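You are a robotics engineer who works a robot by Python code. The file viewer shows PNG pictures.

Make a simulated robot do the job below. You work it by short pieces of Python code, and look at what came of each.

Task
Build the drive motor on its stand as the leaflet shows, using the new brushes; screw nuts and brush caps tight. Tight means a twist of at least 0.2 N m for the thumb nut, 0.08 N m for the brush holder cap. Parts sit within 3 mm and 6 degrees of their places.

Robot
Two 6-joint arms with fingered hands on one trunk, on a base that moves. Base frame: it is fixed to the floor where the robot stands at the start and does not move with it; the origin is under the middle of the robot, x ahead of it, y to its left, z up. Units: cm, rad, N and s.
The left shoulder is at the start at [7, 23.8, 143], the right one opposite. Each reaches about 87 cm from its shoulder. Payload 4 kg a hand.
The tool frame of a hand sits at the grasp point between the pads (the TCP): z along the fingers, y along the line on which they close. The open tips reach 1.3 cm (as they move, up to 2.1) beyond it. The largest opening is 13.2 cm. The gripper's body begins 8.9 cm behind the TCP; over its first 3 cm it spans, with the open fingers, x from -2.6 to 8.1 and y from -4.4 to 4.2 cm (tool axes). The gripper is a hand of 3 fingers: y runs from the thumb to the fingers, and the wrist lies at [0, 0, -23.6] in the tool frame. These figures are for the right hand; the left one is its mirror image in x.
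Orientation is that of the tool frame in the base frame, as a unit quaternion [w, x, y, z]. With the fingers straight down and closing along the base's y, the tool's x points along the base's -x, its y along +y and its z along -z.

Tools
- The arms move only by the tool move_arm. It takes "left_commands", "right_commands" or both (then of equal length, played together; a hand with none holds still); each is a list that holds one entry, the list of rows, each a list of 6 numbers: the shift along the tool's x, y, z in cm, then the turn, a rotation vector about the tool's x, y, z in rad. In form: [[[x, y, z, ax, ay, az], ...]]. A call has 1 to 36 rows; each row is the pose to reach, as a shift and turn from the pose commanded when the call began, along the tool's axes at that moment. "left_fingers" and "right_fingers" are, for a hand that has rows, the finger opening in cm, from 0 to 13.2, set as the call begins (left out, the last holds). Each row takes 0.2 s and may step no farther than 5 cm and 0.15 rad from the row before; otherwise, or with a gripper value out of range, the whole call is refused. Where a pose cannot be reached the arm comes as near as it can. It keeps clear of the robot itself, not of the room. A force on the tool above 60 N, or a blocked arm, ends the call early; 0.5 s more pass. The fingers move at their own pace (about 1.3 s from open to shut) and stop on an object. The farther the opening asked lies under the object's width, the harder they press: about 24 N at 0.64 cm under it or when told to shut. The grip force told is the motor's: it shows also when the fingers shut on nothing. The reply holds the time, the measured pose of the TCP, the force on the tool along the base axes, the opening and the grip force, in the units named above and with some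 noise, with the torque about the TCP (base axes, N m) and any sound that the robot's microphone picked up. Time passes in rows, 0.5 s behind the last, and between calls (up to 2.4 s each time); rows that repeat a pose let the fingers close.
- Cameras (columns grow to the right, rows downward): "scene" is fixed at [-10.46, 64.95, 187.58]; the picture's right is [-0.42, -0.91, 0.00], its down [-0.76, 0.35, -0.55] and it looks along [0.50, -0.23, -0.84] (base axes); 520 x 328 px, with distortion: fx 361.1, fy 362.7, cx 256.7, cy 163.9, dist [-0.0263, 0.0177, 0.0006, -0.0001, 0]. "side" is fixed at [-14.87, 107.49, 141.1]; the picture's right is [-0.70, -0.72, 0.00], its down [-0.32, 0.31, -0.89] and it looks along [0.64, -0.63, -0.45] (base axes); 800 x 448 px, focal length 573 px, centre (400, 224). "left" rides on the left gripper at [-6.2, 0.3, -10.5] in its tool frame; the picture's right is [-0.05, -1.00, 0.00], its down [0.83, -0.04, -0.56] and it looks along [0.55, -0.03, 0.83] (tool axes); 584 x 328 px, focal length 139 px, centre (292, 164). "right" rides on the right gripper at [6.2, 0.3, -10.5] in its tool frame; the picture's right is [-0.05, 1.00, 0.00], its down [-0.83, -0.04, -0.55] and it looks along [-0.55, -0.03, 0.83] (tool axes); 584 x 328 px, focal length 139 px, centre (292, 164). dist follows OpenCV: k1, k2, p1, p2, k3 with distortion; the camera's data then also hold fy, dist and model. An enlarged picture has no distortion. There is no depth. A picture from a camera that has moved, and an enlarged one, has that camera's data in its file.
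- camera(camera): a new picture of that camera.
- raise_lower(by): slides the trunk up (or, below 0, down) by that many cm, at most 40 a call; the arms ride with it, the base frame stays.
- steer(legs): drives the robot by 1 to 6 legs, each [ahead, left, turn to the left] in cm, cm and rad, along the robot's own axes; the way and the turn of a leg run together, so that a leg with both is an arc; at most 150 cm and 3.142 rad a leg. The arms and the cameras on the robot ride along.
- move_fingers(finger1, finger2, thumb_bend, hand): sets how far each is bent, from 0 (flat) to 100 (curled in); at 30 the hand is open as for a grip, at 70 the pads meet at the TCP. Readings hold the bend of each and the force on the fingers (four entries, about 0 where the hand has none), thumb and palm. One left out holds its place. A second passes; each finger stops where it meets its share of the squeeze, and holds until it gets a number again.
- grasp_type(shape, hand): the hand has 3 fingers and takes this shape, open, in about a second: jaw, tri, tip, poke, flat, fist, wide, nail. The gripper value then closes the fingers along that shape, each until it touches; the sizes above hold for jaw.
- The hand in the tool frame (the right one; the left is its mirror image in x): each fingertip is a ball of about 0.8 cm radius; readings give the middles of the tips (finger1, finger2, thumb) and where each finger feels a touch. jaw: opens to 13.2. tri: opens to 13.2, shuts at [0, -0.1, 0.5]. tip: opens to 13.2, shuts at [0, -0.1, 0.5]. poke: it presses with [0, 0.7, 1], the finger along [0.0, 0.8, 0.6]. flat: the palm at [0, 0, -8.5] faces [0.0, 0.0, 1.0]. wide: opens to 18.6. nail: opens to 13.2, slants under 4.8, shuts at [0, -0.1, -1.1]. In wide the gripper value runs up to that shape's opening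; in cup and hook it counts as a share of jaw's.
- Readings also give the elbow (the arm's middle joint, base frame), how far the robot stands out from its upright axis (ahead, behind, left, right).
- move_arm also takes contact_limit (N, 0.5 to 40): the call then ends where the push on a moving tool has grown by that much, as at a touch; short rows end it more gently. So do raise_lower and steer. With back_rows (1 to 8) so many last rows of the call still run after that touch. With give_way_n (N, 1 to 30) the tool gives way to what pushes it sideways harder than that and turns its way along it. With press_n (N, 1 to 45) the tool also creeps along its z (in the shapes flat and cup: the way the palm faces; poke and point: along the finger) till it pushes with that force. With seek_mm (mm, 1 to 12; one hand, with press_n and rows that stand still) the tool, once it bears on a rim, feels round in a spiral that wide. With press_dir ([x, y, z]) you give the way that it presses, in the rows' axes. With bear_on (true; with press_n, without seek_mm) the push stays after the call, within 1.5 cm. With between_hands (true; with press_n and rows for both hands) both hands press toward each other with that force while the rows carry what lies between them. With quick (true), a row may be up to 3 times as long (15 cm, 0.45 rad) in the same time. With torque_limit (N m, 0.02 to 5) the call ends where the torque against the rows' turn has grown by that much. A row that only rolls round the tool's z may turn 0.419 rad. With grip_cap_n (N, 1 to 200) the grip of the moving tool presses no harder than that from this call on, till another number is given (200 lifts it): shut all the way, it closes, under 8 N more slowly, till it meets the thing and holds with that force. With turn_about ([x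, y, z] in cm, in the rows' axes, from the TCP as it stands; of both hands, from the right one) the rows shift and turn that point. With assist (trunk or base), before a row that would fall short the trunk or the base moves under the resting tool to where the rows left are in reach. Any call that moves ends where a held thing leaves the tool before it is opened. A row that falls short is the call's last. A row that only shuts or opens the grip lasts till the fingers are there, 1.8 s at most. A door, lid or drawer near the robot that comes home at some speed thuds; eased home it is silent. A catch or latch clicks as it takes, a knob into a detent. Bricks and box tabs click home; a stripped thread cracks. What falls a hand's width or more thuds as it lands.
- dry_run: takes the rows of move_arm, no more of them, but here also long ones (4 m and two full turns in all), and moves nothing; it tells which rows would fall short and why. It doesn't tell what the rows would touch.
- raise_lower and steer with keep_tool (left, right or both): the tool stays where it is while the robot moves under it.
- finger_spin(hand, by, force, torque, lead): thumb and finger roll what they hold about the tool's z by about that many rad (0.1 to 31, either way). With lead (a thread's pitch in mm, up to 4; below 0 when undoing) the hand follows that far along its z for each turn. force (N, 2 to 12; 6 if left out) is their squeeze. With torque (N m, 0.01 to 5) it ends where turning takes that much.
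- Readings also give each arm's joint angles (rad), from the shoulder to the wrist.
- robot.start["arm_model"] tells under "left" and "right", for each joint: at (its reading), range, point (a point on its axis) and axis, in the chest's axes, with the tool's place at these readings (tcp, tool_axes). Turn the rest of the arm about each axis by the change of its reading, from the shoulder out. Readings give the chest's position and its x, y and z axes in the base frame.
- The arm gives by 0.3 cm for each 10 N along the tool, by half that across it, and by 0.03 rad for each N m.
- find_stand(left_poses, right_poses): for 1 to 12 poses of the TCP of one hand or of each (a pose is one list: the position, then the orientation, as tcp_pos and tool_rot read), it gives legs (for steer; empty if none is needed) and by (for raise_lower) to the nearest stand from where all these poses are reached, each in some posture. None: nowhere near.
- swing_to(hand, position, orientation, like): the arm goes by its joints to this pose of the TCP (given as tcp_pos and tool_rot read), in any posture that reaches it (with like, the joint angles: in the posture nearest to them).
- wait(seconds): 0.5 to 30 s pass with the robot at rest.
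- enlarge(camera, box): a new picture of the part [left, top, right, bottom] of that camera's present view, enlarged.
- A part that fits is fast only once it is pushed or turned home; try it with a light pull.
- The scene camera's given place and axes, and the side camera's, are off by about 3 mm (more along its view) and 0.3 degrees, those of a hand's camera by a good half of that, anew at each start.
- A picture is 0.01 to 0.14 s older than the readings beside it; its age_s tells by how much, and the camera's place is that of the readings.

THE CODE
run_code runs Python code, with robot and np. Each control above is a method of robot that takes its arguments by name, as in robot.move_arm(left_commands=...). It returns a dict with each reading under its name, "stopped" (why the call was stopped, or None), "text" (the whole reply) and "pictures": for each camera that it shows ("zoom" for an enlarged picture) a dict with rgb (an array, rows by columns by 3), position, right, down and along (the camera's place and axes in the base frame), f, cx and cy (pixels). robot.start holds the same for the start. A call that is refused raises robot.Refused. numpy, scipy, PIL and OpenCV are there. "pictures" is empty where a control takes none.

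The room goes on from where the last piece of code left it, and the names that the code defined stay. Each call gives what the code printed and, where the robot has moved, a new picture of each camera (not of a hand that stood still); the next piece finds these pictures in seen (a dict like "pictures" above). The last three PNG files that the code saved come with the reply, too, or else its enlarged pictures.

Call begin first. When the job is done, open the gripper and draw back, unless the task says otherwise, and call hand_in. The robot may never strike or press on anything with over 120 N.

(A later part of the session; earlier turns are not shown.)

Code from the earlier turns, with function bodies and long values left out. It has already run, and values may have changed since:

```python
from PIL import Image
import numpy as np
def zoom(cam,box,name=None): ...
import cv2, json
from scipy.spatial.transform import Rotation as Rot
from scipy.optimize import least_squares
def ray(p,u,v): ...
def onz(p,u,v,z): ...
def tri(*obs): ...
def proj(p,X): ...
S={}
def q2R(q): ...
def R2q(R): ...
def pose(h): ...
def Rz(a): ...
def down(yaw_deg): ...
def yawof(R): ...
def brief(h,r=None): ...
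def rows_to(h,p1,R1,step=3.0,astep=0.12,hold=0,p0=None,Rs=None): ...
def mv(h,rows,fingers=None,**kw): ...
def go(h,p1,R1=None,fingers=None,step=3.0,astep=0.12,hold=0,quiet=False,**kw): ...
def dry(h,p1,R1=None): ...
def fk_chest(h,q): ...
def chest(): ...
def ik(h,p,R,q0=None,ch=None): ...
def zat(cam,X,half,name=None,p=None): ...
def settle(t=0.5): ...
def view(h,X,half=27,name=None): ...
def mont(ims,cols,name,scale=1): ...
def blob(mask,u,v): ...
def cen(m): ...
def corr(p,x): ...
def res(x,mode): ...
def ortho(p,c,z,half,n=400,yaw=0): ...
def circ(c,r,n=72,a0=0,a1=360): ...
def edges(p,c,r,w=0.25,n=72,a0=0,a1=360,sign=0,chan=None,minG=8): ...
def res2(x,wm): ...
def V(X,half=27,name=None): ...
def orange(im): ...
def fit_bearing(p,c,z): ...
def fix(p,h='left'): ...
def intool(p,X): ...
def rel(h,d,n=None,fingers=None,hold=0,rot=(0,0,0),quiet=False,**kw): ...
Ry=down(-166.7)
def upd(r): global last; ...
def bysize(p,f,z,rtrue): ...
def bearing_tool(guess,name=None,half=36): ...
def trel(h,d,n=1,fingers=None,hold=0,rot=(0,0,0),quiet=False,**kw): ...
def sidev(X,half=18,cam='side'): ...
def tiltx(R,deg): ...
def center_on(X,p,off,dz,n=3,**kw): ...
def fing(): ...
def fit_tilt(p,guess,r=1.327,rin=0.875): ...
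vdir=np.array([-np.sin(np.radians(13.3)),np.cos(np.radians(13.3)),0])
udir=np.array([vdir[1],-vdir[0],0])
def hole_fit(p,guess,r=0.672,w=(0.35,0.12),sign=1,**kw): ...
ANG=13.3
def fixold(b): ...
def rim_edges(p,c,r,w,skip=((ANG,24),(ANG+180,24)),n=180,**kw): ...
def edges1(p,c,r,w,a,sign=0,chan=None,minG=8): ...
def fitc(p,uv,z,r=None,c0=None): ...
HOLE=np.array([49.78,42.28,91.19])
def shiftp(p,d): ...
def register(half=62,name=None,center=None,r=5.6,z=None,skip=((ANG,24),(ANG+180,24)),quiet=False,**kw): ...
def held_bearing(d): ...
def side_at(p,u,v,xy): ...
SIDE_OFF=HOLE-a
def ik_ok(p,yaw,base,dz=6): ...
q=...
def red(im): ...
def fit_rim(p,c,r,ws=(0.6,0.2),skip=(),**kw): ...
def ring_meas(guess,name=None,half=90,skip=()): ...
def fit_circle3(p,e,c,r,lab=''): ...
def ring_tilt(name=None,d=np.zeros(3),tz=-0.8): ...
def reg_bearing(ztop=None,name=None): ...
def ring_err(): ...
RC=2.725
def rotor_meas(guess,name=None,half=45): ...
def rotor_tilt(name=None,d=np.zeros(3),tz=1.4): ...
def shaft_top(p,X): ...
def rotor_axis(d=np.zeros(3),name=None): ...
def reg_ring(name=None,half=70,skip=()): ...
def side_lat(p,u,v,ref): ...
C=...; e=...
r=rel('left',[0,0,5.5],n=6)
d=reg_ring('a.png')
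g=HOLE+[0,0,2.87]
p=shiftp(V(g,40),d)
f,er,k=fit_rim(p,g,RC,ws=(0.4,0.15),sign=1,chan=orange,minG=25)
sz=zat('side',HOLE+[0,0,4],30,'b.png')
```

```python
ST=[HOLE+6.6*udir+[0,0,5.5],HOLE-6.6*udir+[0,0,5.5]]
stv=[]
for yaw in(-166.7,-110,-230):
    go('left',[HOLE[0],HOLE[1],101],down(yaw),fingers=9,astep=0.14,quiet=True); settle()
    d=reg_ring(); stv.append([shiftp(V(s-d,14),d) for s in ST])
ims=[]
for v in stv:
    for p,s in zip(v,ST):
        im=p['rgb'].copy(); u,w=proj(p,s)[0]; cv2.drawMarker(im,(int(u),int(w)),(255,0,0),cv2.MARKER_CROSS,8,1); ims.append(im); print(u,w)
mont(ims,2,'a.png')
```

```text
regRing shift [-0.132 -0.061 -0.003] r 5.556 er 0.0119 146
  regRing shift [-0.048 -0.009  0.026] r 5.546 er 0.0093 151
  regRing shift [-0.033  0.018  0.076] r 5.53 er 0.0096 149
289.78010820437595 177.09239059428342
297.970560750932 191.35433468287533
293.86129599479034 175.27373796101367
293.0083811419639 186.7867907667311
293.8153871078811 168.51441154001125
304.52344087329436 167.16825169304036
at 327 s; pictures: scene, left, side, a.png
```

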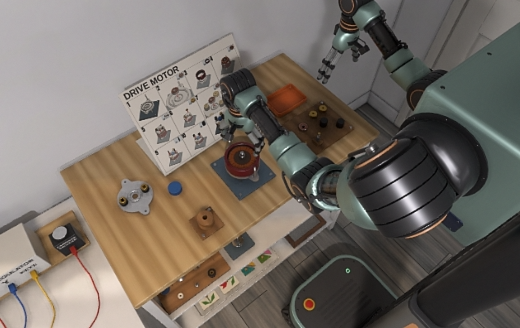

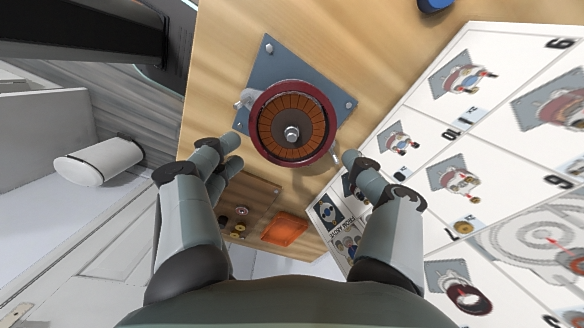

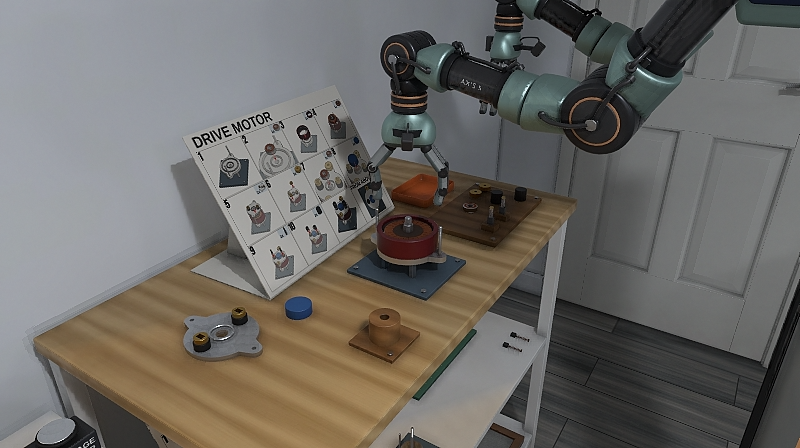

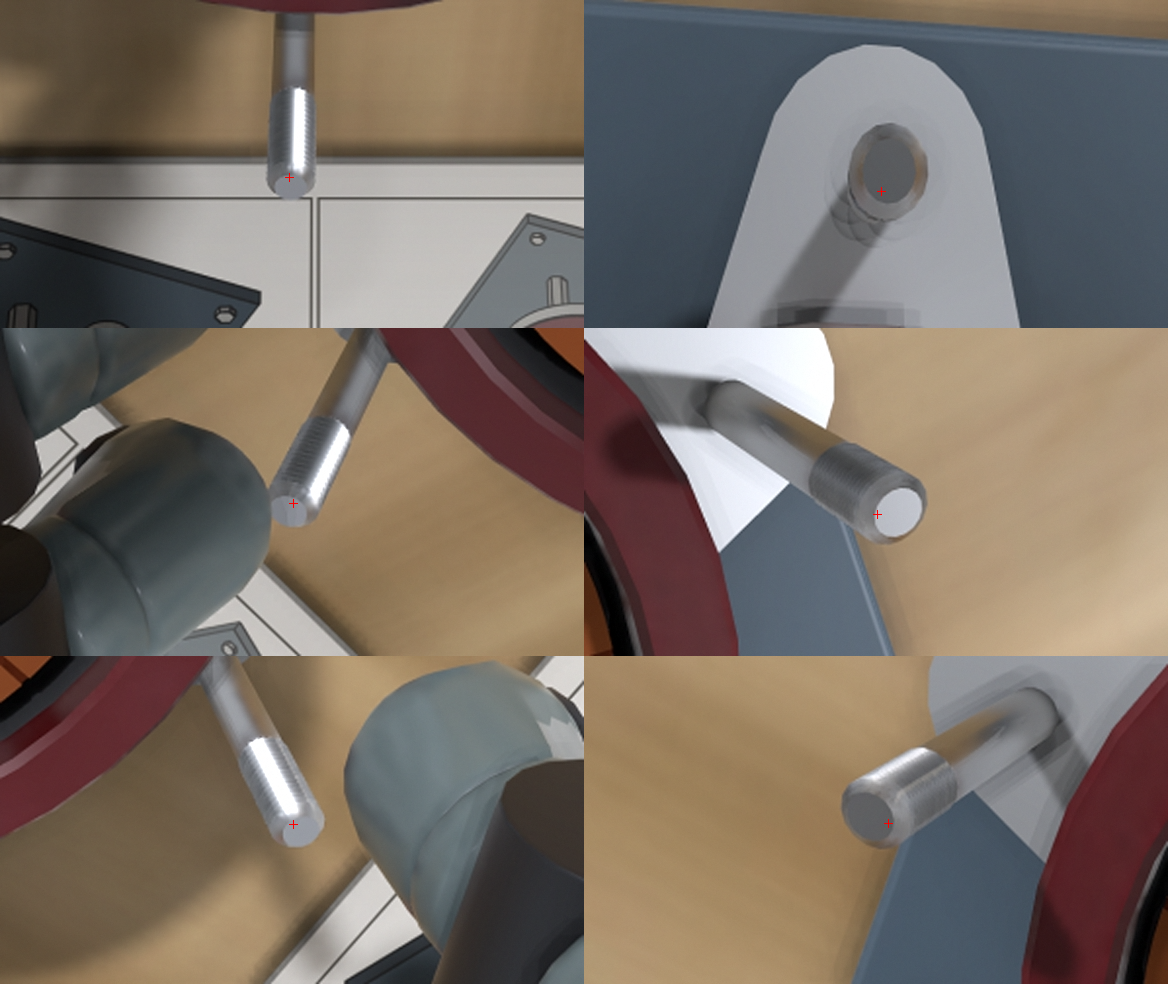

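```python
A=tri((stv[0][0],290,187),(stv[1][0],289,511-328),(stv[2][0],300,832-656)); B=tri((stv[0][1],888-584,169),(stv[1][1],898-584,512-328),(stv[2][1],870-584,816-656))
print(A,B); SA,SB=A[0],B[0]; dd=SA-SB; print('mid',(SA+SB)/2-HOLE,'len',np.linalg.norm(dd[:2]),'ang',np.degrees(np.arctan2(dd[1],dd[0])))
for base,dz in [((0.27,14.98,0.233),-4),((3,20,0.233),0),((3,20,0.233),-3),((5,22,0.233),0),((5,22,0.233),3),((6,18,0.233),2),((7,16,0.233),3)]:
    print(base,dz,[(n,None if (q:=ik_ok(p,-166.7,base,dz)) is None else (round(q[1],2),round(q[3],2),round(q[5],2))) for n,p in [('plate',[54.8,77.1,88]),('plateup',[54.8,77.1,101]),('blue',[52.1,64.8,88]),('stand',[49.8,42.3,96]),('standup',[49.8,42.3,101])]])
```

```text
(array([56.234, 43.812, 96.822]), [0.006, 0.008, 0.002]) (array([43.221, 40.756, 96.812]), [0.008, 0.004, 0.006])
mid [-0.053  0.004  5.627] len 13.36669183372278 ang 13.21737797899748
(0.27, 14.98, 0.233) -4 [('plate', None), ('plateup', None), ('blue', (np.float64(0.22), np.float64(0.6), np.float64(-1.41))), ('stand', (np.float64(-0.21), np.float64(1.44), np.float64(-1.9))), ('standup', None)]
(3, 20, 0.233) 0 [('plate', None), ('plateup', (np.float64(0.34), np.float64(0.59), np.float64(-1.56))), ('blue', (np.float64(0.16), np.float64(0.85), np.float64(-1.45))), ('stand', (np.float64(-0.34), np.float64(1.48), np.float64(-1.8))), ('standup', (np.float64(-0.37), np.float64(1.59), np.float64(-1.93)))]
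(3, 20, 0.233) -3 [('plate', None), ('plateup', (np.float64(0.35), np.float64(0.7), np.float64(-1.66))), ('blue', (np.float64(0.17), np.float64(0.98), np.float64(-1.56))), ('stand', (np.float64(-0.36), np.float64(1.55), np.float64(-1.88))), ('standup', None)]
(5, 22, 0.233) 0 [('plate', None), ('plateup', (np.float64(0.35), np.float64(0.89), np.float64(-1.69))), ('blue', (np.float64(0.14), np.float64(1.04), np.float64(-1.52))), ('stand', None), ('standup', None)]
(5, 22, 0.233) 3 [('plate', None), ('plateup', (np.float64(0.34), np.float64(0.8), np.float64(-1.6))), ('blue', (np.float64(0.13), np.float64(0.9), np.float64(-1.41))), ('stand', (np.float64(-0.38), np.float64(1.49), np.float64(-1.72))), ('standup', None)]
(6, 18, 0.233) 2 [('plate', None), ('plateup', (np.float64(0.4), np.float64(0.68), np.float64(-1.57))), ('blue', (np.float64(0.21), np.float64(0.89), np.float64(-1.42))), ('stand', (np.float64(-0.29), np.float64(1.57), np.float64(-1.79))), ('standup', (np.float64(-0.32), np.float64(1.68), np.float64(-1.93)))]
(7, 16, 0.233) 3 [('plate', None), ('plateup', (np.float64(0.43), np.float64(0.58), np.float64(-1.5))), ('blue', (np.float64(0.25), np.float64(0.84), np.float64(-1.38))), ('stand', (np.float64(-0.23), np.float64(1.58), np.float64(-1.78))), ('standup', (np.float64(-0.25), np.float64(1.7), np.float64(-1.92)))]
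at 327 s; pictures: none, as the robot has not moved
```

```python
for base,dz in [((2,34,0.233),0),((2,34,0.233),2),((2,30,0.233),0)]:
    print(base,dz,[(n,None if (q:=ik_ok(p,-166.7,base,dz)) is None else (round(float(q[1]),2),round(float(q[3]),2),round(float(q[5]),2))) for n,p in [('plate',[54.8,77.1,88]),('plateup',[54.8,77.1,101]),('blue',[52.1,64.8,88])]])
go('left',[51,48,106],Ry,fingers=11.5,astep=0.14)
def drive_to(x,y,h=0.233,**kw):
    bx,by,bh=S['robot x, y, heading']; d=Rz(-bh)@[x-bx,y-by,0]
    r=upd(robot.steer(legs=[[float(d[0]),float(d[1]),float(h-bh)]],**kw)); print('base',S['robot x, y, heading'],r['stopped']); return r
drive_to(2,34); brief('left'); brief('right')
r=upd(robot.raise_lower(by=-6)); brief('left'); brief('right'); print(S['stands out'])
```

```text
(2, 34, 0.233) 0 [('plate', (0.1, 0.55, -1.32)), ('plateup', (0.13, 1.09, -1.79)), ('blue', (-0.1, 1.04, -1.52))]
(2, 34, 0.233) 2 [('plate', (0.1, 0.19, -1.12)), ('plateup', (0.12, 1.04, -1.73)), ('blue', (-0.1, 0.96, -1.45))]
(2, 30, 0.233) 0 [('plate', None), ('plateup', (0.2, 0.98, -1.74)), ('blue', (-0.02, 1.0, -1.51))]
left t 329.3 p [ 51.06  48.14 106.04] yaw -166.4 z [ 0.004 -0.002 -1.   ] F [0.7, -0.5, -0.1] T [0.02, -0.03, 0.03] w 11.5 g 0.1 stop None
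base [2.03, 33.92, 0.228] None
left t 331.5 p [ 52.86  67.22 105.86] yaw -166.7 z [ 0.005 -0.005 -1.   ] F [-1.2, -1.1, 0.6] T [-0.03, -0.05, 0.03] w 11.5 g 0.0 stop None
right t 331.5 p [ 60.58  23.32 108.98] yaw 13.1 z [ 0.    -0.002 -1.   ] F [-0.3, 0.4, -0.2] T [-0.03, 0.01, 0.0] w 13.19 g 0.1 stop None
left t 332.8 p [ 52.91  67.2  100.02] yaw -166.7 z [ 0.006 -0.003 -1.   ] F [-0.3, 0.1, 0.3] T [0.0, 0.0, 0.0] w 11.5 g 0.0 stop None
right t 332.8 p [ 60.44  23.07 103.02] yaw 13.1 z [-0.002 -0.    -1.   ] F [0.2, -0.6, -0.5] T [-0.02, -0.01, -0.03] w 13.19 g 0.1 stop None
[60.7, 25.7, 29.6, 32.3]
at 333 s; pictures: scene, right, left, side
```

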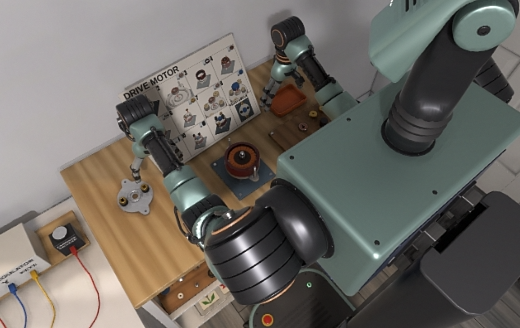

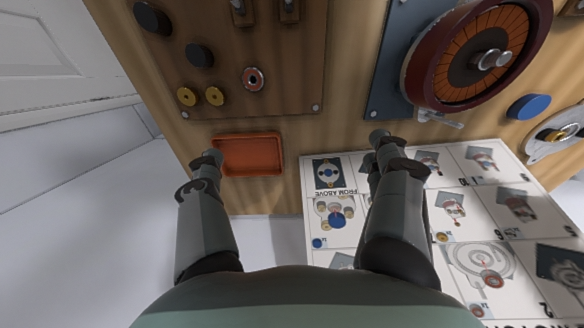

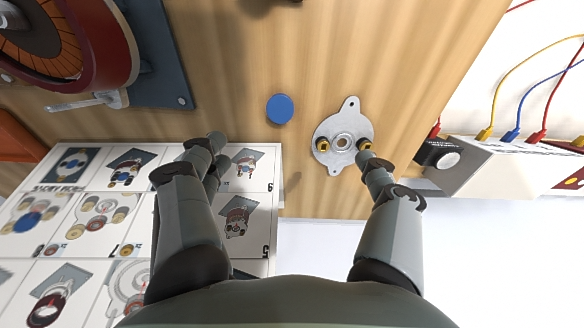

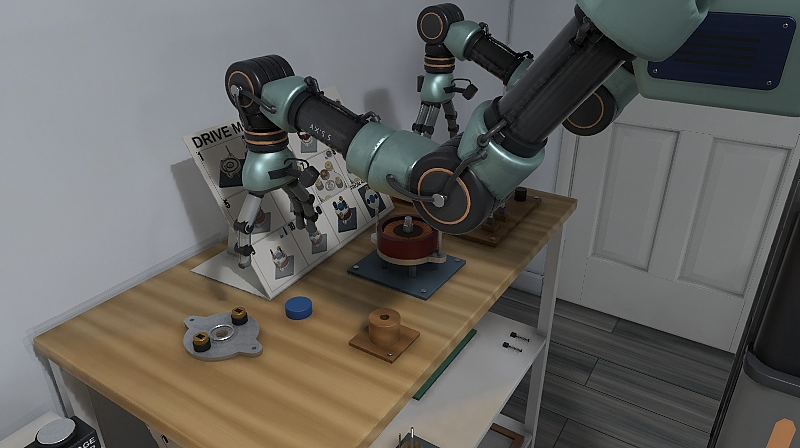

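```python
PL=np.array([54.8,77.15,87.0])
dry('left',[54.8,77.15,88.3],Ry)
go('left',[54.8,77.15,95],Ry,fingers=12.5,step=2); settle()
pp=V(PL,62,'a.png'); sP=zat('side',PL+[0,0,0.7],32,'c.png')
Image.fromarray(ortho(pp,PL,87.0,8,800,ANG)).save('b.png')
```

```text
every row is in reach
left fingertips at the last pose, as now bent (base frame): [[55.1, 70.5, 87.6], [57.5, 71.1, 87.7], [53.3, 83.6, 87.9]]
left t 334.4 p [54.75 77.31 95.08] yaw -166.8 z [-0.006 -0.001 -1.   ] F [0.5, 0.7, 0.0] T [0.01, 0.03, -0.03] w 12.62 g 0.0 stop None
at 335 s; pictures: scene, left, side, a.png, c.png, b.png
```

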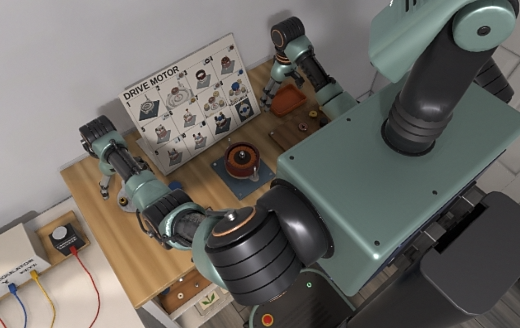

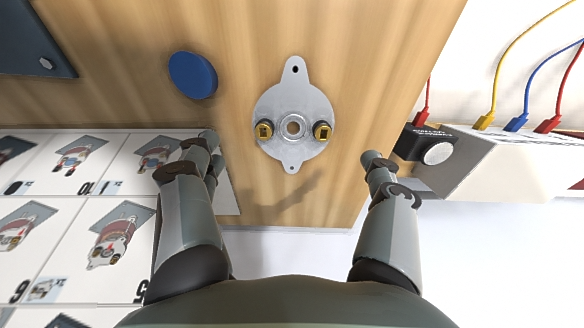

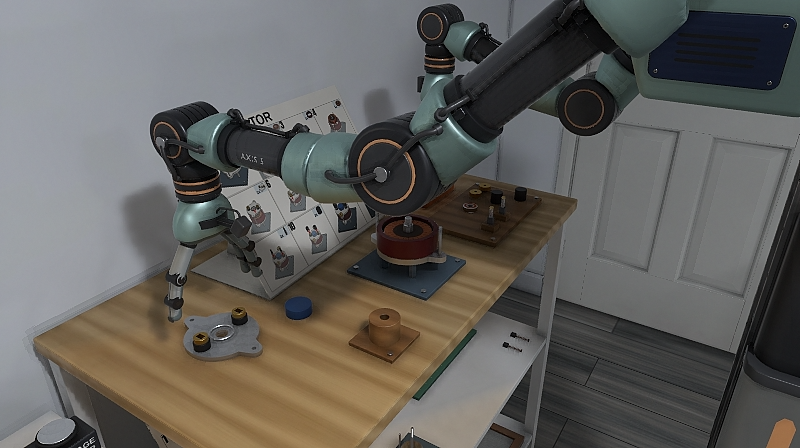

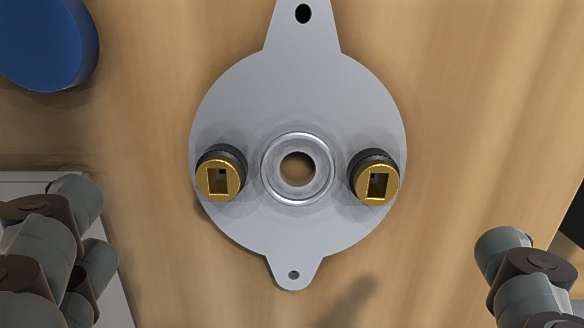

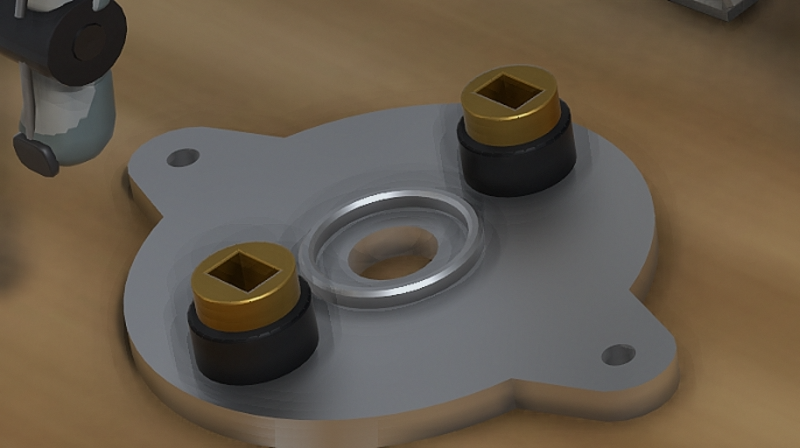

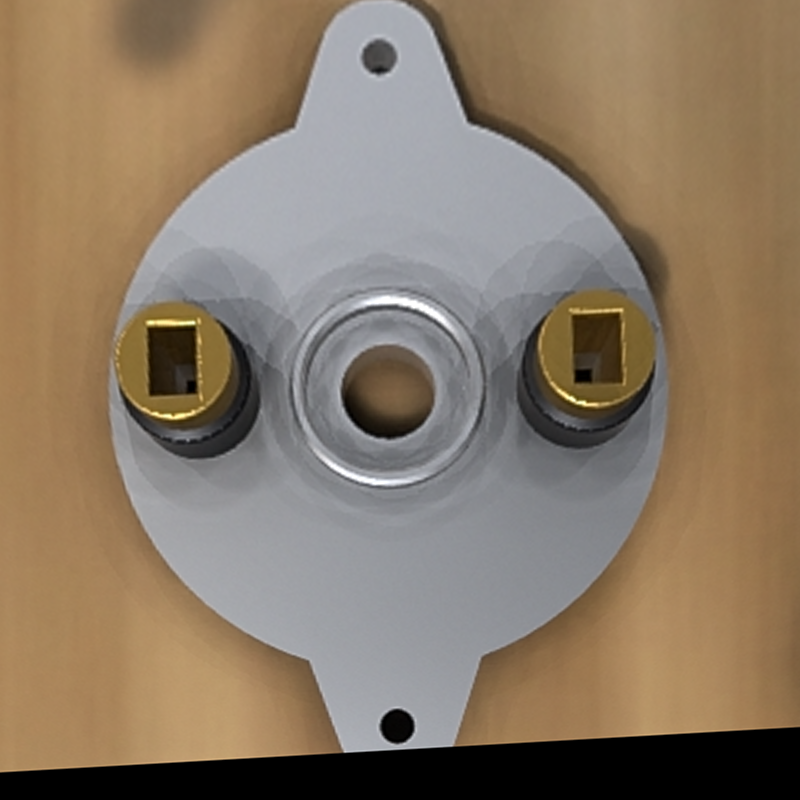

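```python
def plate_meas(C,yaw,d=np.zeros(3),names=(None,None,None),quiet=False):
    """C: guess of the centre of the plate's top face (corrected frame)"""
    ud=np.array([np.cos(np.radians(yaw)),np.sin(np.radians(yaw)),0]); ob=[]
    for k,(g,r) in enumerate([(C+6.68*ud,0.34),(C-6.68*ud,0.34),(C,0.93)]):
        p=shiftp(V(g-d,16 if k<2 else 22,names[k]),d); c=g.copy()
        for w in((0.28,0.1) if k<2 else (0.3,0.1)):
            e=edges(p,c,r,w,n=48,sign=1 if k<2 else 0); f,er=fitc(p,e,c[2]); c[:2]=f[:2]; r=f[2]
        ob.append((p,c,f[2],er))
        if not quiet: print('    hole',k,c,round(f[2],3),round(er,4))
    return ob
PL=np.array([55.0,77.4,87.04])
P0=np.array([54.8,77.15,87.04])+udir*(400-391)/50+vdir*(400-388)/50
ob=plate_meas(P0,14.84,names=('a.png','b.png','c.png'))
dd=ob[0][1]-ob[1][1]; print('len',np.linalg.norm(dd),'yaw',np.degrees(np.arctan2(dd[1],dd[0])),'mid',(ob[0][1]+ob[1][1])/2)
PL=(ob[0][1]+ob[1][1])/2; pyaw=np.degrees(np.arctan2(dd[1],dd[0])); pv=np.array([-np.sin(np.radians(pyaw)),np.cos(np.radians(pyaw)),0])
sPo=dict(sP); sPo['position']=sP['position']+SIDE_OFF
H1=PL+3.72*pv; o=sPo['position']; dn=(o[:2]-H1[:2])/np.linalg.norm(o[:2]-H1[:2])
print('brass top',side_at(sPo,243,272,H1),'black top',side_at(sPo,254,340,H1[:2]+1.2*dn),'black foot',side_at(sPo,260,383,H1[:2]+1.2*dn),'centre',side_at(sPo,393,253,PL))
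print('brass tops',tri((sPo,243,272),(pp,379,186)),tri((sPo,510,92),(pp,217,180)))
```

```text
hole 0 [61.356 79.12  87.04 ] 0.355 0.0016
    hole 1 [48.426 75.695 87.04 ] 0.353 0.0015
    hole 2 [54.89  77.415 87.04 ] 0.951 0.0038
len 13.375886707929242 yaw 14.835324785812972 mid [54.891 77.408 87.04 ]
brass top [53.938 81.002 89.092] black top [52.832 81.469 88.205] black foot [52.848 81.51  87.097] centre [54.864 77.345 87.128]
brass tops (array([53.833, 81.061, 89.19 ]), [0.021, 0.021]) (array([55.74 , 73.702, 89.146]), [0.016, 0.016])
at 335 s; pictures: a.png, b.png, c.png
```

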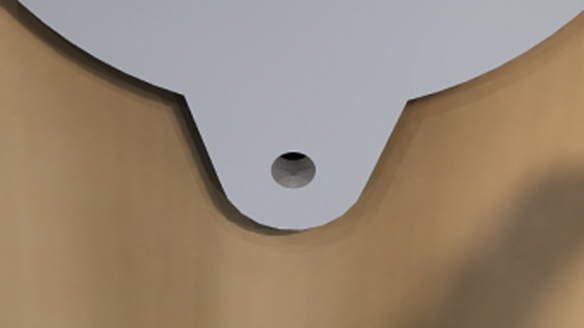

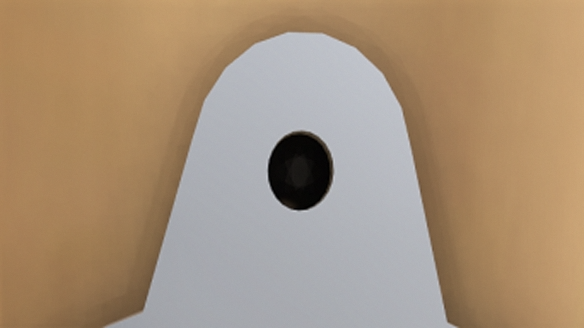

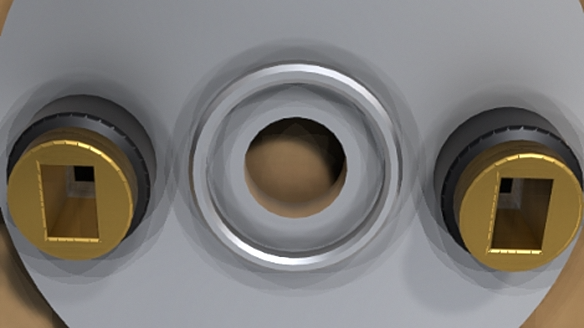

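```python
def plate_pose(C,yaw,d=np.zeros(3),names=(None,None,None)):
    ob=plate_meas(np.array(C,float),yaw,d,names,quiet=True); p=ob[0][0]; o=p['position']
    A,B,M=[x[1] for x in ob]; k=13.37/np.linalg.norm(A-B); A,B,M=[o+(x-o)*k for x in(A,B,M)]
    # tilt along the ears from where the middle hole falls between them
    dA,dB,dM=[(x-o)/np.linalg.norm(x-o) for x in(A,B,M)]
    s=np.linalg.lstsq(np.c_[dA,dB],2*dM,rcond=None)[0]; A2,B2=dA*s[0],dB*s[1]; k=13.37/np.linalg.norm(A2-B2); A2,B2=o+A2*k,o+B2*k
    dd=A-B; y=np.degrees(np.arctan2(dd[1],dd[0])); C=(A+B)/2
    print('plate',C,'yaw %.2f'%y,'tool',intool(p,C),'| tilted fit',(A2+B2)/2,'far-near dz %.3f'%(A2-B2)[2],'r',[round(x[2],3) for x in ob],'er',[round(x[3],4) for x in ob])
    return C,y,p,A2,B2
Rp=down(14.84-180)
go('left',PL+[0,0,4.2]-Rp@[0,0.19,0],Rp,fingers=11.4,step=1.5); settle()
C,y,p,_,_=plate_pose(PL,14.84)
assert np.linalg.norm(C-PL)<0.4
t=intool(p,C); center_on(C,p,[0,0.19],-(t[2]-1.5),n=8,contact_limit=3); settle()
C,y,p,_,_=plate_pose(PL,14.84); V(PL,75,'a.png'); zat('side',PL+[0,0,1],40,'b.png');
```

```text
left t 335.9 p [54.73 77.55 91.16] yaw -165.5 z [ 0.  0. -1.] F [-0.2, -0.2, 0.1] T [-0.03, -0.01, 0.0] w 11.37 g 0.1 stop None
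plate [54.905 77.367 87.058] yaw 14.81 tool [0.054 0.251 4.199] | tilted fit [54.905 77.367 87.054] far-near dz 0.009 r [np.float64(0.357), np.float64(0.354), np.float64(0.952)] er [np.float64(0.0013), np.float64(0.0013), np.float64(0.0037)]
left t 338.5 p [54.93 77.72 88.36] yaw -165.1 z [-0.     0.002 -1.   ] F [0.3, -0.9, -0.7] T [0.01, -0.04, 0.01] w 11.26 g 0.0 stop None
plate [54.829 77.368 86.954] yaw 14.73 tool [-0.11   0.133  1.407] | tilted fit [54.828 77.368 86.946] far-near dz 0.018 r [np.float64(0.354), np.float64(0.352), np.float64(0.944)] er [np.float64(0.0014), np.float64(0.0013), np.float64(0.0035)]
at 339 s; pictures: scene, left, side, a.png, b.png
```

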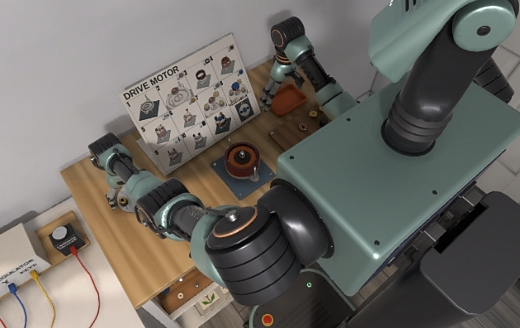

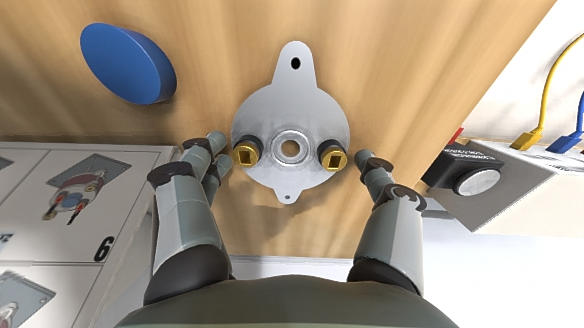

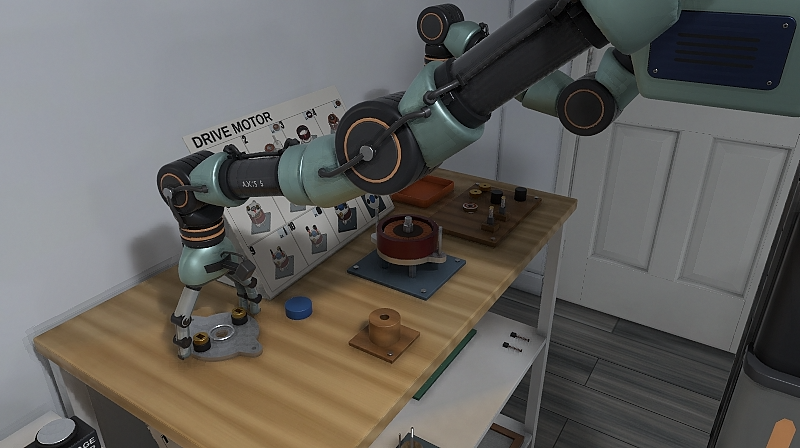

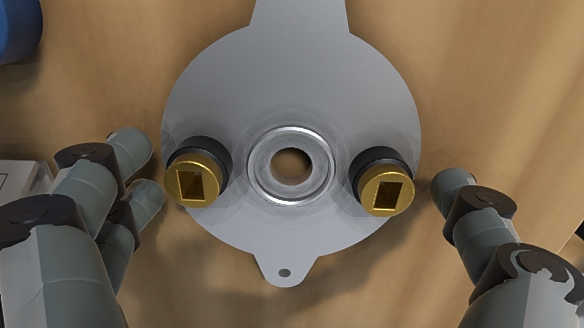

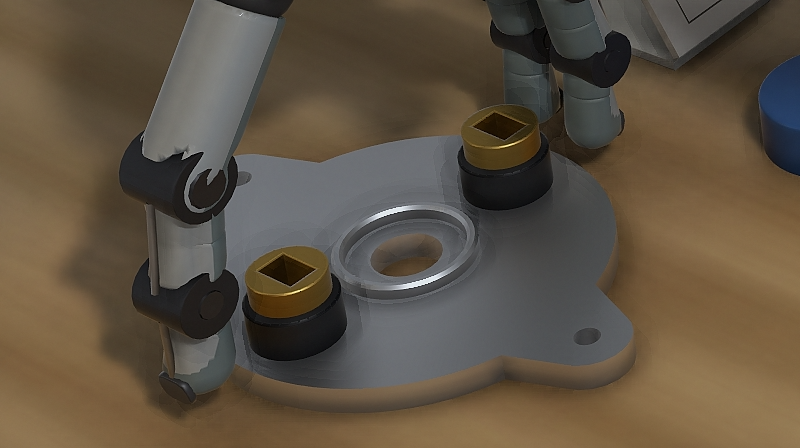

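```python
for i in range(3):
    t=intool(p,C)
    if abs(t[0])<0.06: break
    trel('left',[t[0]*0.8,(t[1]-0.19)*0.5,0],2); settle(); C,y,p,_,_=plate_pose(PL,14.8)
r=trel('left',[0,0,0],1,fingers=10.1,hold=4); fing()
r=trel('left',[0,0,0.35],4,contact_limit=2.5); fing(); print(r.get('left_touch'))
C,y,p,_,_=plate_pose(PL,14.8)
r=trel('left',[0,0,0],1,fingers=0,hold=6,grip_cap_n=14); fing(); print(r.get('left_touch'))
C,y,p,_,_=plate_pose(PL,14.8); TP=intool(p,C)
r=rel('left',[0,0,1.0],n=4); settle(1.5); fing(); print(S['left_mean force'],S.get('left_touch'))
def plate_held(d=np.zeros(3),names=(None,None,None)):
    global TP
    P,R=pose('left'); C,y,p,A,B=plate_pose(P+R@TP+d,yawof(R)+180+DY,d,names); TP=intool(p,(A+B)/2); return (A+B)/2,y,p,A,B
DY=0
C,y,p,A,B=plate_held(); V(PL,75,'a.png'); zat('side',PL+[0,0,1],40,'b.png');
```

```text
left t 339.8 p [54.75 77.65 88.39] yaw -165.1 z [-0.002 -0.    -1.   ] F [0.3, -0.3, 0.1] T [0.01, 0.04, 0.01] w 11.26 g 0.0 stop None
plate [54.91  77.407 86.939] yaw 14.72 tool [0.035 0.247 1.479] | tilted fit [54.91  77.407 86.936] far-near dz 0.006 r [np.float64(0.353), np.float64(0.351), np.float64(0.943)] er [np.float64(0.0015), np.float64(0.0013), np.float64(0.0036)]
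left t 342.1 p [54.78 77.65 88.39] yaw -165.1 z [-0.002 -0.    -1.   ] F [0.5, -0.2, 0.3] T [0.01, -0.02, 0.0] w 10.06 g 0.0 stop None
   tips [[-1.22, 5.83, 0.5], [1.24, 5.97, 0.52], [-0.03, -6.04, 0.4]] ff [0.1, 0.0, 0.0, 0.1, 0.0, 0.0] w 10.06 g 0.0
left t 343.9 p [54.87 77.52 88.13] yaw -165.1 z [-0.     0.002 -1.   ] F [-0.2, 0.2, 0.5] T [-0.03, -0.06, 0.01] w 10.03 g 0.0 stop None
   tips [[-1.12, 5.93, 0.53], [1.22, 5.81, 0.49], [-0.03, -6.04, 0.4]] ff [0.1, 0.2, 0.1, 0.0, 0.0, 0.1] w 10.03 g 0.0
[None, [1.1, 5.65, 1.28], None]
plate [54.943 77.369 87.085] yaw 14.78 tool [0.016 0.159 1.099] | tilted fit [54.943 77.369 87.083] far-near dz 0.004 r [np.float64(0.358), np.float64(0.356), np.float64(0.955)] er [np.float64(0.0016), np.float64(0.0015), np.float64(0.0035)]
left t 345.9 p [54.87 77.47 88.07] yaw -165.1 z [-0.002 -0.    -1.   ] F [0.1, -1.2, 1.2] T [-0.1, -0.01, -0.02] w 9.0 g 14.0 stop None
   tips [[-1.25, 5.43, 0.48], [1.28, 5.36, 0.47], [0.02, -5.22, 0.36]] ff [6.4, 6.6, 0.0, 0.1, 11.3, 0.0] w 9.0 g 14.0
[[-0.93, 5.63, 1.42], [0.88, 5.58, 1.4], [0.08, -4.67, 0.48]]
plate [54.9   77.418 87.026] yaw 14.77 tool [0.036 0.078 1.139] | tilted fit [54.901 77.418 87.031] far-near dz -0.011 r [np.float64(0.355), np.float64(0.355), np.float64(0.95)] er [np.float64(0.0012), np.float64(0.0015), np.float64(0.0034)]
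left t 347.1 p [54.82 77.58 89.17] yaw -165.1 z [-0.002 -0.    -1.   ] F [0.0, -0.3, -3.1] T [-0.01, 0.03, 0.01] w 8.92 g 13.7 stop None
   tips [[-1.13, 5.26, 0.62], [1.08, 5.28, 0.49], [0.02, -5.32, 0.4]] ff [6.3, 6.1, 0.0, 0.0, 12.3, 0.0] w 8.92 g 13.8
[0.02, -0.03, -2.89] [[-0.82, 5.56, 1.41], [0.87, 5.54, 1.34], [0.0, -4.74, 0.42]]
plate [54.831 77.507 88.045] yaw 14.78 tool [0.045 0.039 1.105] | tilted fit [54.828 77.507 87.992] far-near dz 0.113 r [np.float64(0.358), np.float64(0.352), np.float64(0.95)] er [np.float64(0.0017), np.float64(0.0019), np.float64(0.0036)]
at 349 s; pictures: scene, left, side, a.png, b.png
```

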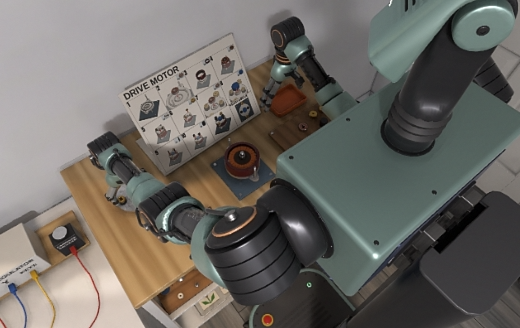

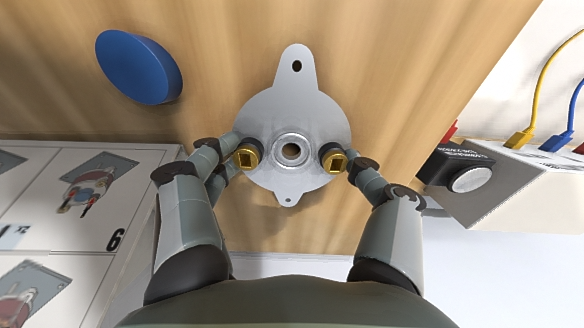

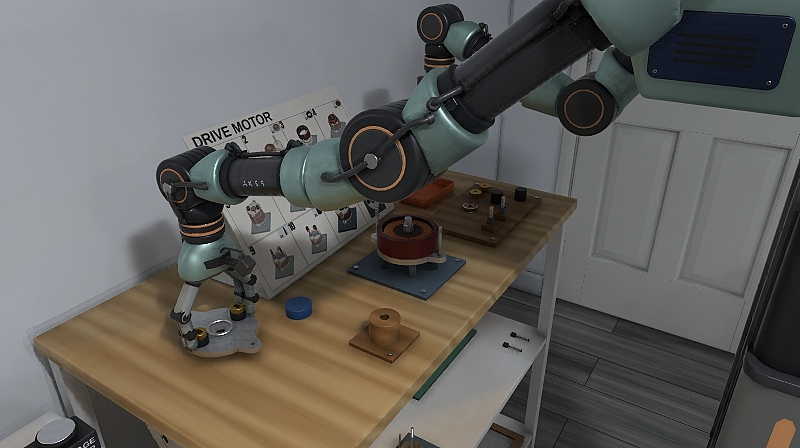

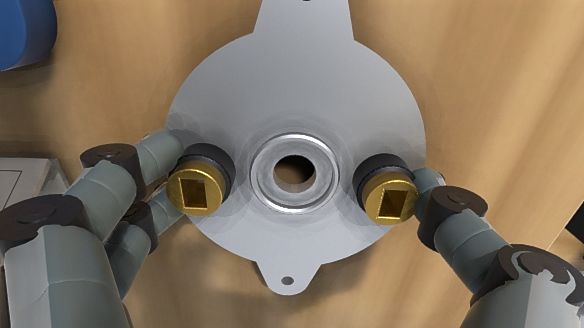

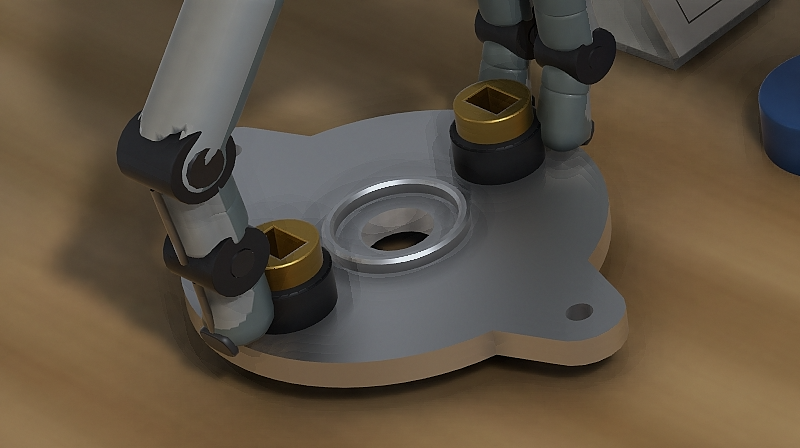

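```python
def plate_full(d=np.zeros(3),name=None):
    global TP,DY,PN
    P,R=pose('left'); C=P+R@TP+d; yaw=yawof(R)+180+DY
    ob=plate_meas(C,yaw,d,quiet=True); p0=ob[0][0]; o=p0['position']
    dirs=[(x[1]-o)/np.linalg.norm(x[1]-o) for x in ob]
    Cm=(ob[0][1]+ob[1][1])/2; k=np.linalg.norm(ob[0][1]-ob[1][1])/13.37
    p=shiftp(V(C-d,70,name),d)
    e=rim_edges(p,Cm,5.6*k,0.3,skip=((yaw,24),(yaw+180,24),(yaw+90,14),(yaw-90,14),(yaw+62,20),(yaw-62,20)),minG=20)
    D=np.array([ray(p,u,v)[1] for u,v in e])
    def rs(x):
        Rm=Rot.from_rotvec([x[3],x[4],0]).as_matrix()@Rz(x[5]); n=Rm[:,2]; s=((x[:3]-o)@n)/(D@n)
        out=list(np.linalg.norm(o+D*s[:,None]-x[:3],axis=1)-5.6)
        for dv,l in zip(dirs,(6.685,-6.685,0)):
            X=x[:3]+Rm[:,0]*l; out+=list(3*np.cross(X-o,dv))
        return np.array(out)
    x=np.r_[Cm,0,0,np.radians(yaw)]
    for fs in(0.1,0.02): s=least_squares(rs,x,loss='cauchy',f_scale=fs); x=s.x
    Rm=Rot.from_rotvec([x[3],x[4],0]).as_matrix()@Rz(x[5]); TP=intool(p,x[:3]); DY=(np.degrees(x[5])-yawof(p['R'])-180+180)%360-180
    print('plate',x[:3],'yaw %.2f'%np.degrees(x[5]),'normal deg',np.degrees(Rm[:2,2]),'tool',TP,'er',np.median(np.abs(s.fun)).round(4),len(e))
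    return x[:3],Rm
C,Rm=plate_full(name='a.png'); settle(3); C,Rm=plate_full(); fing(); print(S.get('left_touch'))
```

```text
plate [54.842 77.511 87.961] yaw 14.77 normal deg [-0.613 -0.096] tool [0.056 0.038 1.189] er 0.0019 64
plate [54.841 77.516 87.962] yaw 14.78 normal deg [-0.561 -0.118] tool [0.055 0.037 1.189] er 0.0024 65
   tips [[-1.13, 5.26, 0.62], [1.08, 5.28, 0.49], [0.02, -5.32, 0.4]] ff [6.5, 6.1, 0.0, 0.0, 12.3, 0.0] w 8.92 g 13.8
[[-0.8, 5.61, 1.39], [0.93, 5.6, 1.35], [-0.02, -4.68, 0.42]]
at 352 s; pictures: scene, side, a.png
```

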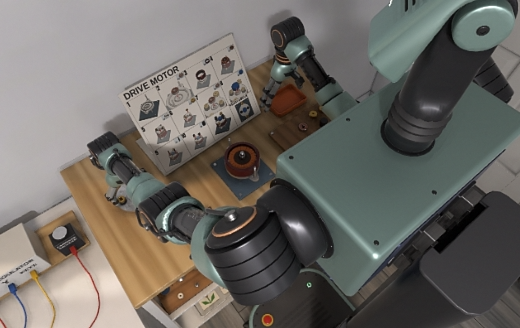

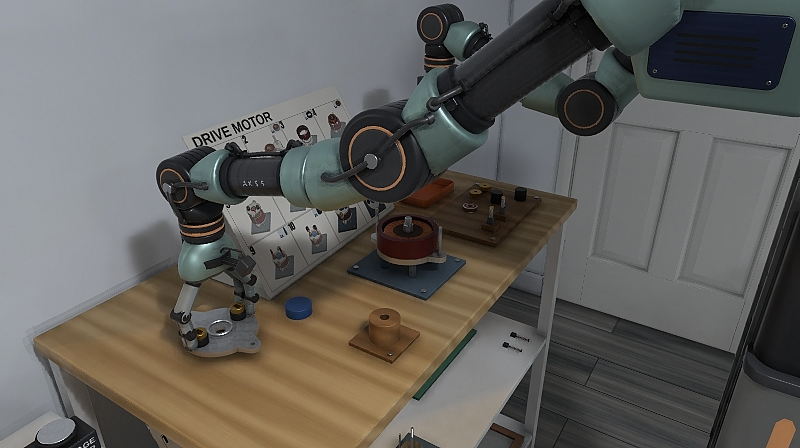

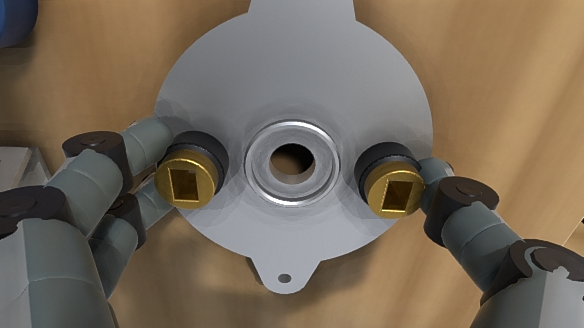

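```python
r=rel('left',[0,0,2.5],n=5)
tg=HOLE+vdir*29+udir*4; tg[2]=94.5
r=go('left',tg,Ry,step=0.8); fing(); assert not r['stopped']
r=upd(robot.raise_lower(by=6)); brief('left'); fing(); assert not r['stopped']
C,Rm=plate_full()
r=drive_to(0.3,15.0); brief('left'); fing(); 
C,Rm=plate_full(name='a.png')
```

```text
left t 353.1 p [54.73 77.67 91.75] yaw -165.1 z [-0.     0.002 -1.   ] F [-0.1, 0.0, -2.7] T [-0.01, 0.0, -0.03] w 8.92 g 14.2 stop None
left t 356.8 p [47.14 71.26 94.18] yaw -166.4 z [-0.002 -0.    -1.   ] F [0.1, 0.1, -2.0] T [0.02, 0.01, 0.0] w 8.91 g 14.4 stop None
   tips [[-1.13, 5.26, 0.62], [1.08, 5.28, 0.49], [0.02, -5.32, 0.4]] ff [6.4, 6.1, 0.0, 0.0, 12.2, 0.0] w 8.91 g 14.4
left t 358.1 p [ 47.04  71.31 100.28] yaw -166.6 z [-0.002 -0.    -1.   ] F [0.2, -0.9, -3.1] T [0.01, 0.0, 0.01] w 8.91 g 14.1 stop None
   tips [[-1.13, 5.26, 0.62], [1.08, 5.28, 0.49], [0.02, -5.32, 0.4]] ff [6.2, 6.2, 0.1, 0.0, 12.3, 0.1] w 8.91 g 14.1
plate [47.099 71.252 99.081] yaw 13.23 normal deg [-0.774 -0.092] tool [0.06  0.034 1.2  ] er 0.0036 64
base [0.28, 14.93, 0.23] None
left t 360.2 p [ 45.1   52.55 100.43] yaw -166.7 z [ 0.002  0.004 -1.   ] F [-1.0, -0.3, -2.8] T [0.01, -0.01, 0.0] w 8.91 g 14.1 stop None
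   tips [[-1.13, 5.26, 0.62], [1.08, 5.28, 0.49], [0.02, -5.32, 0.4]] ff [6.3, 6.1, 0.1, 0.1, 12.3, 0.0] w 8.91 g 14.1
plate [45.222 52.515 99.203] yaw 13.06 normal deg [-0.982 -0.117] tool [0.056 0.032 1.195] er 0.0031 64
at 360 s; pictures: scene, right, left, side, a.png
```

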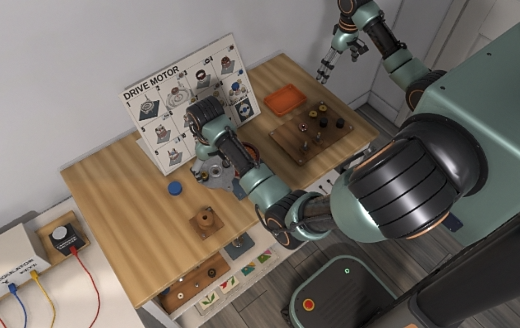

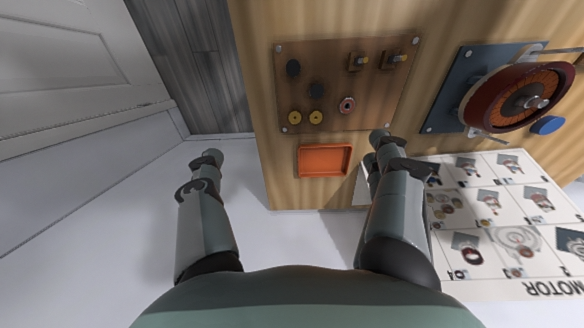

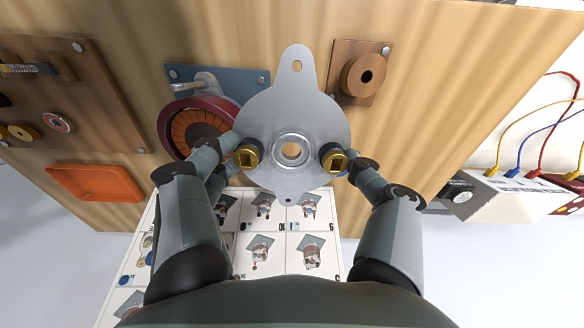

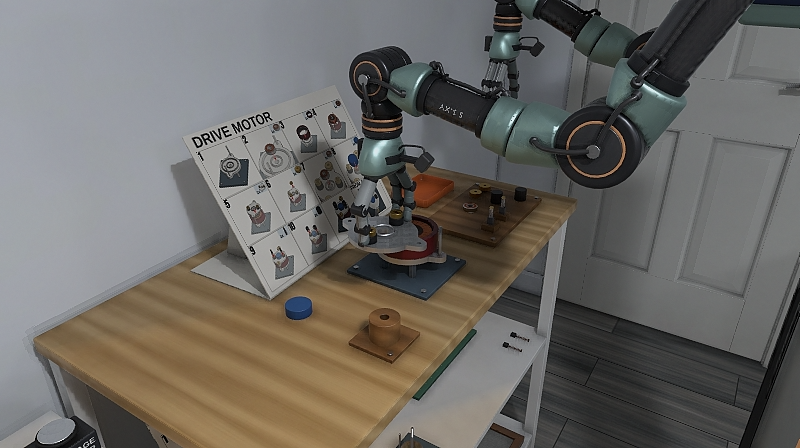

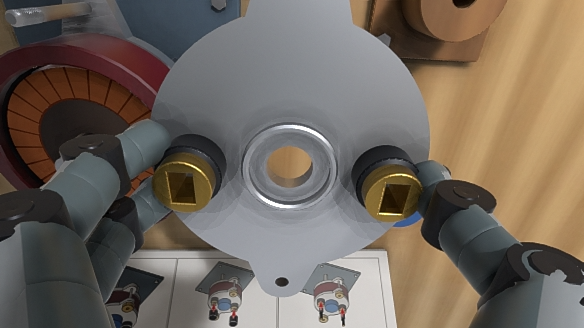

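```python
SMID=(SA+SB)/2; SMID[:2]=0.5*(SMID[:2]+HOLE[:2]); SYAW=13.22
def plate_goto(C,Rm,ztop,gain=1.0,n=None,**kw):
    Rd=Rz(np.radians(SYAW))@Rm.T; rv=Rot.from_matrix(Rd).as_rotvec()*gain
    P,R=pose('left'); off=R@TP; d=np.array([SMID[0],SMID[1],ztop])-C; d[:2]*=gain
    d=d-(Rot.from_rotvec(rv).as_matrix()@off-off)
    return rel('left',d,n=n,rot=rv,**kw)
r=plate_goto(C,Rm,99.0,n=14); settle()
C,Rm=plate_full(name='a.png')
r=plate_goto(C,Rm,98.3,n=4); settle()
C,Rm=plate_full(name='a.png')
pn=V(SB,14); pf=V(SA,14); pc=V(HOLE+[0,0,6],22)
sz=zat('side',HOLE+[0,0,5.5],34)
mont([pn['rgb'],pf['rgb'],pc['rgb'],cv2.resize(sz['rgb'],(584,328))],2,'b.png'); Image.fromarray(sz['rgb']).save('c.png')
```

```text
left t 363.4 p [ 49.61  42.53 100.03] yaw -166.8 z [-0.014  0.    -1.   ] F [0.8, 0.4, -2.5] T [-0.02, -0.01, 0.02] w 8.91 g 14.2 stop None
plate [49.712 42.467 98.941] yaw 13.02 normal deg [-0.117 -0.086] tool [0.058 0.03  1.208] er 0.0032 67
left t 365.0 p [49.77 42.33 99.55] yaw -166.1 z [-0.016 -0.002 -1.   ] F [0.4, -0.1, -2.5] T [0.03, 0.02, -0.01] w 8.91 g 14.1 stop None
plate [49.81  42.273 98.383] yaw 13.59 normal deg [-0.006 -0.077] tool [0.061 0.028 1.207] er 0.0031 65
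at 366 s; pictures: scene, left, side, a.png, b.png, c.png
```

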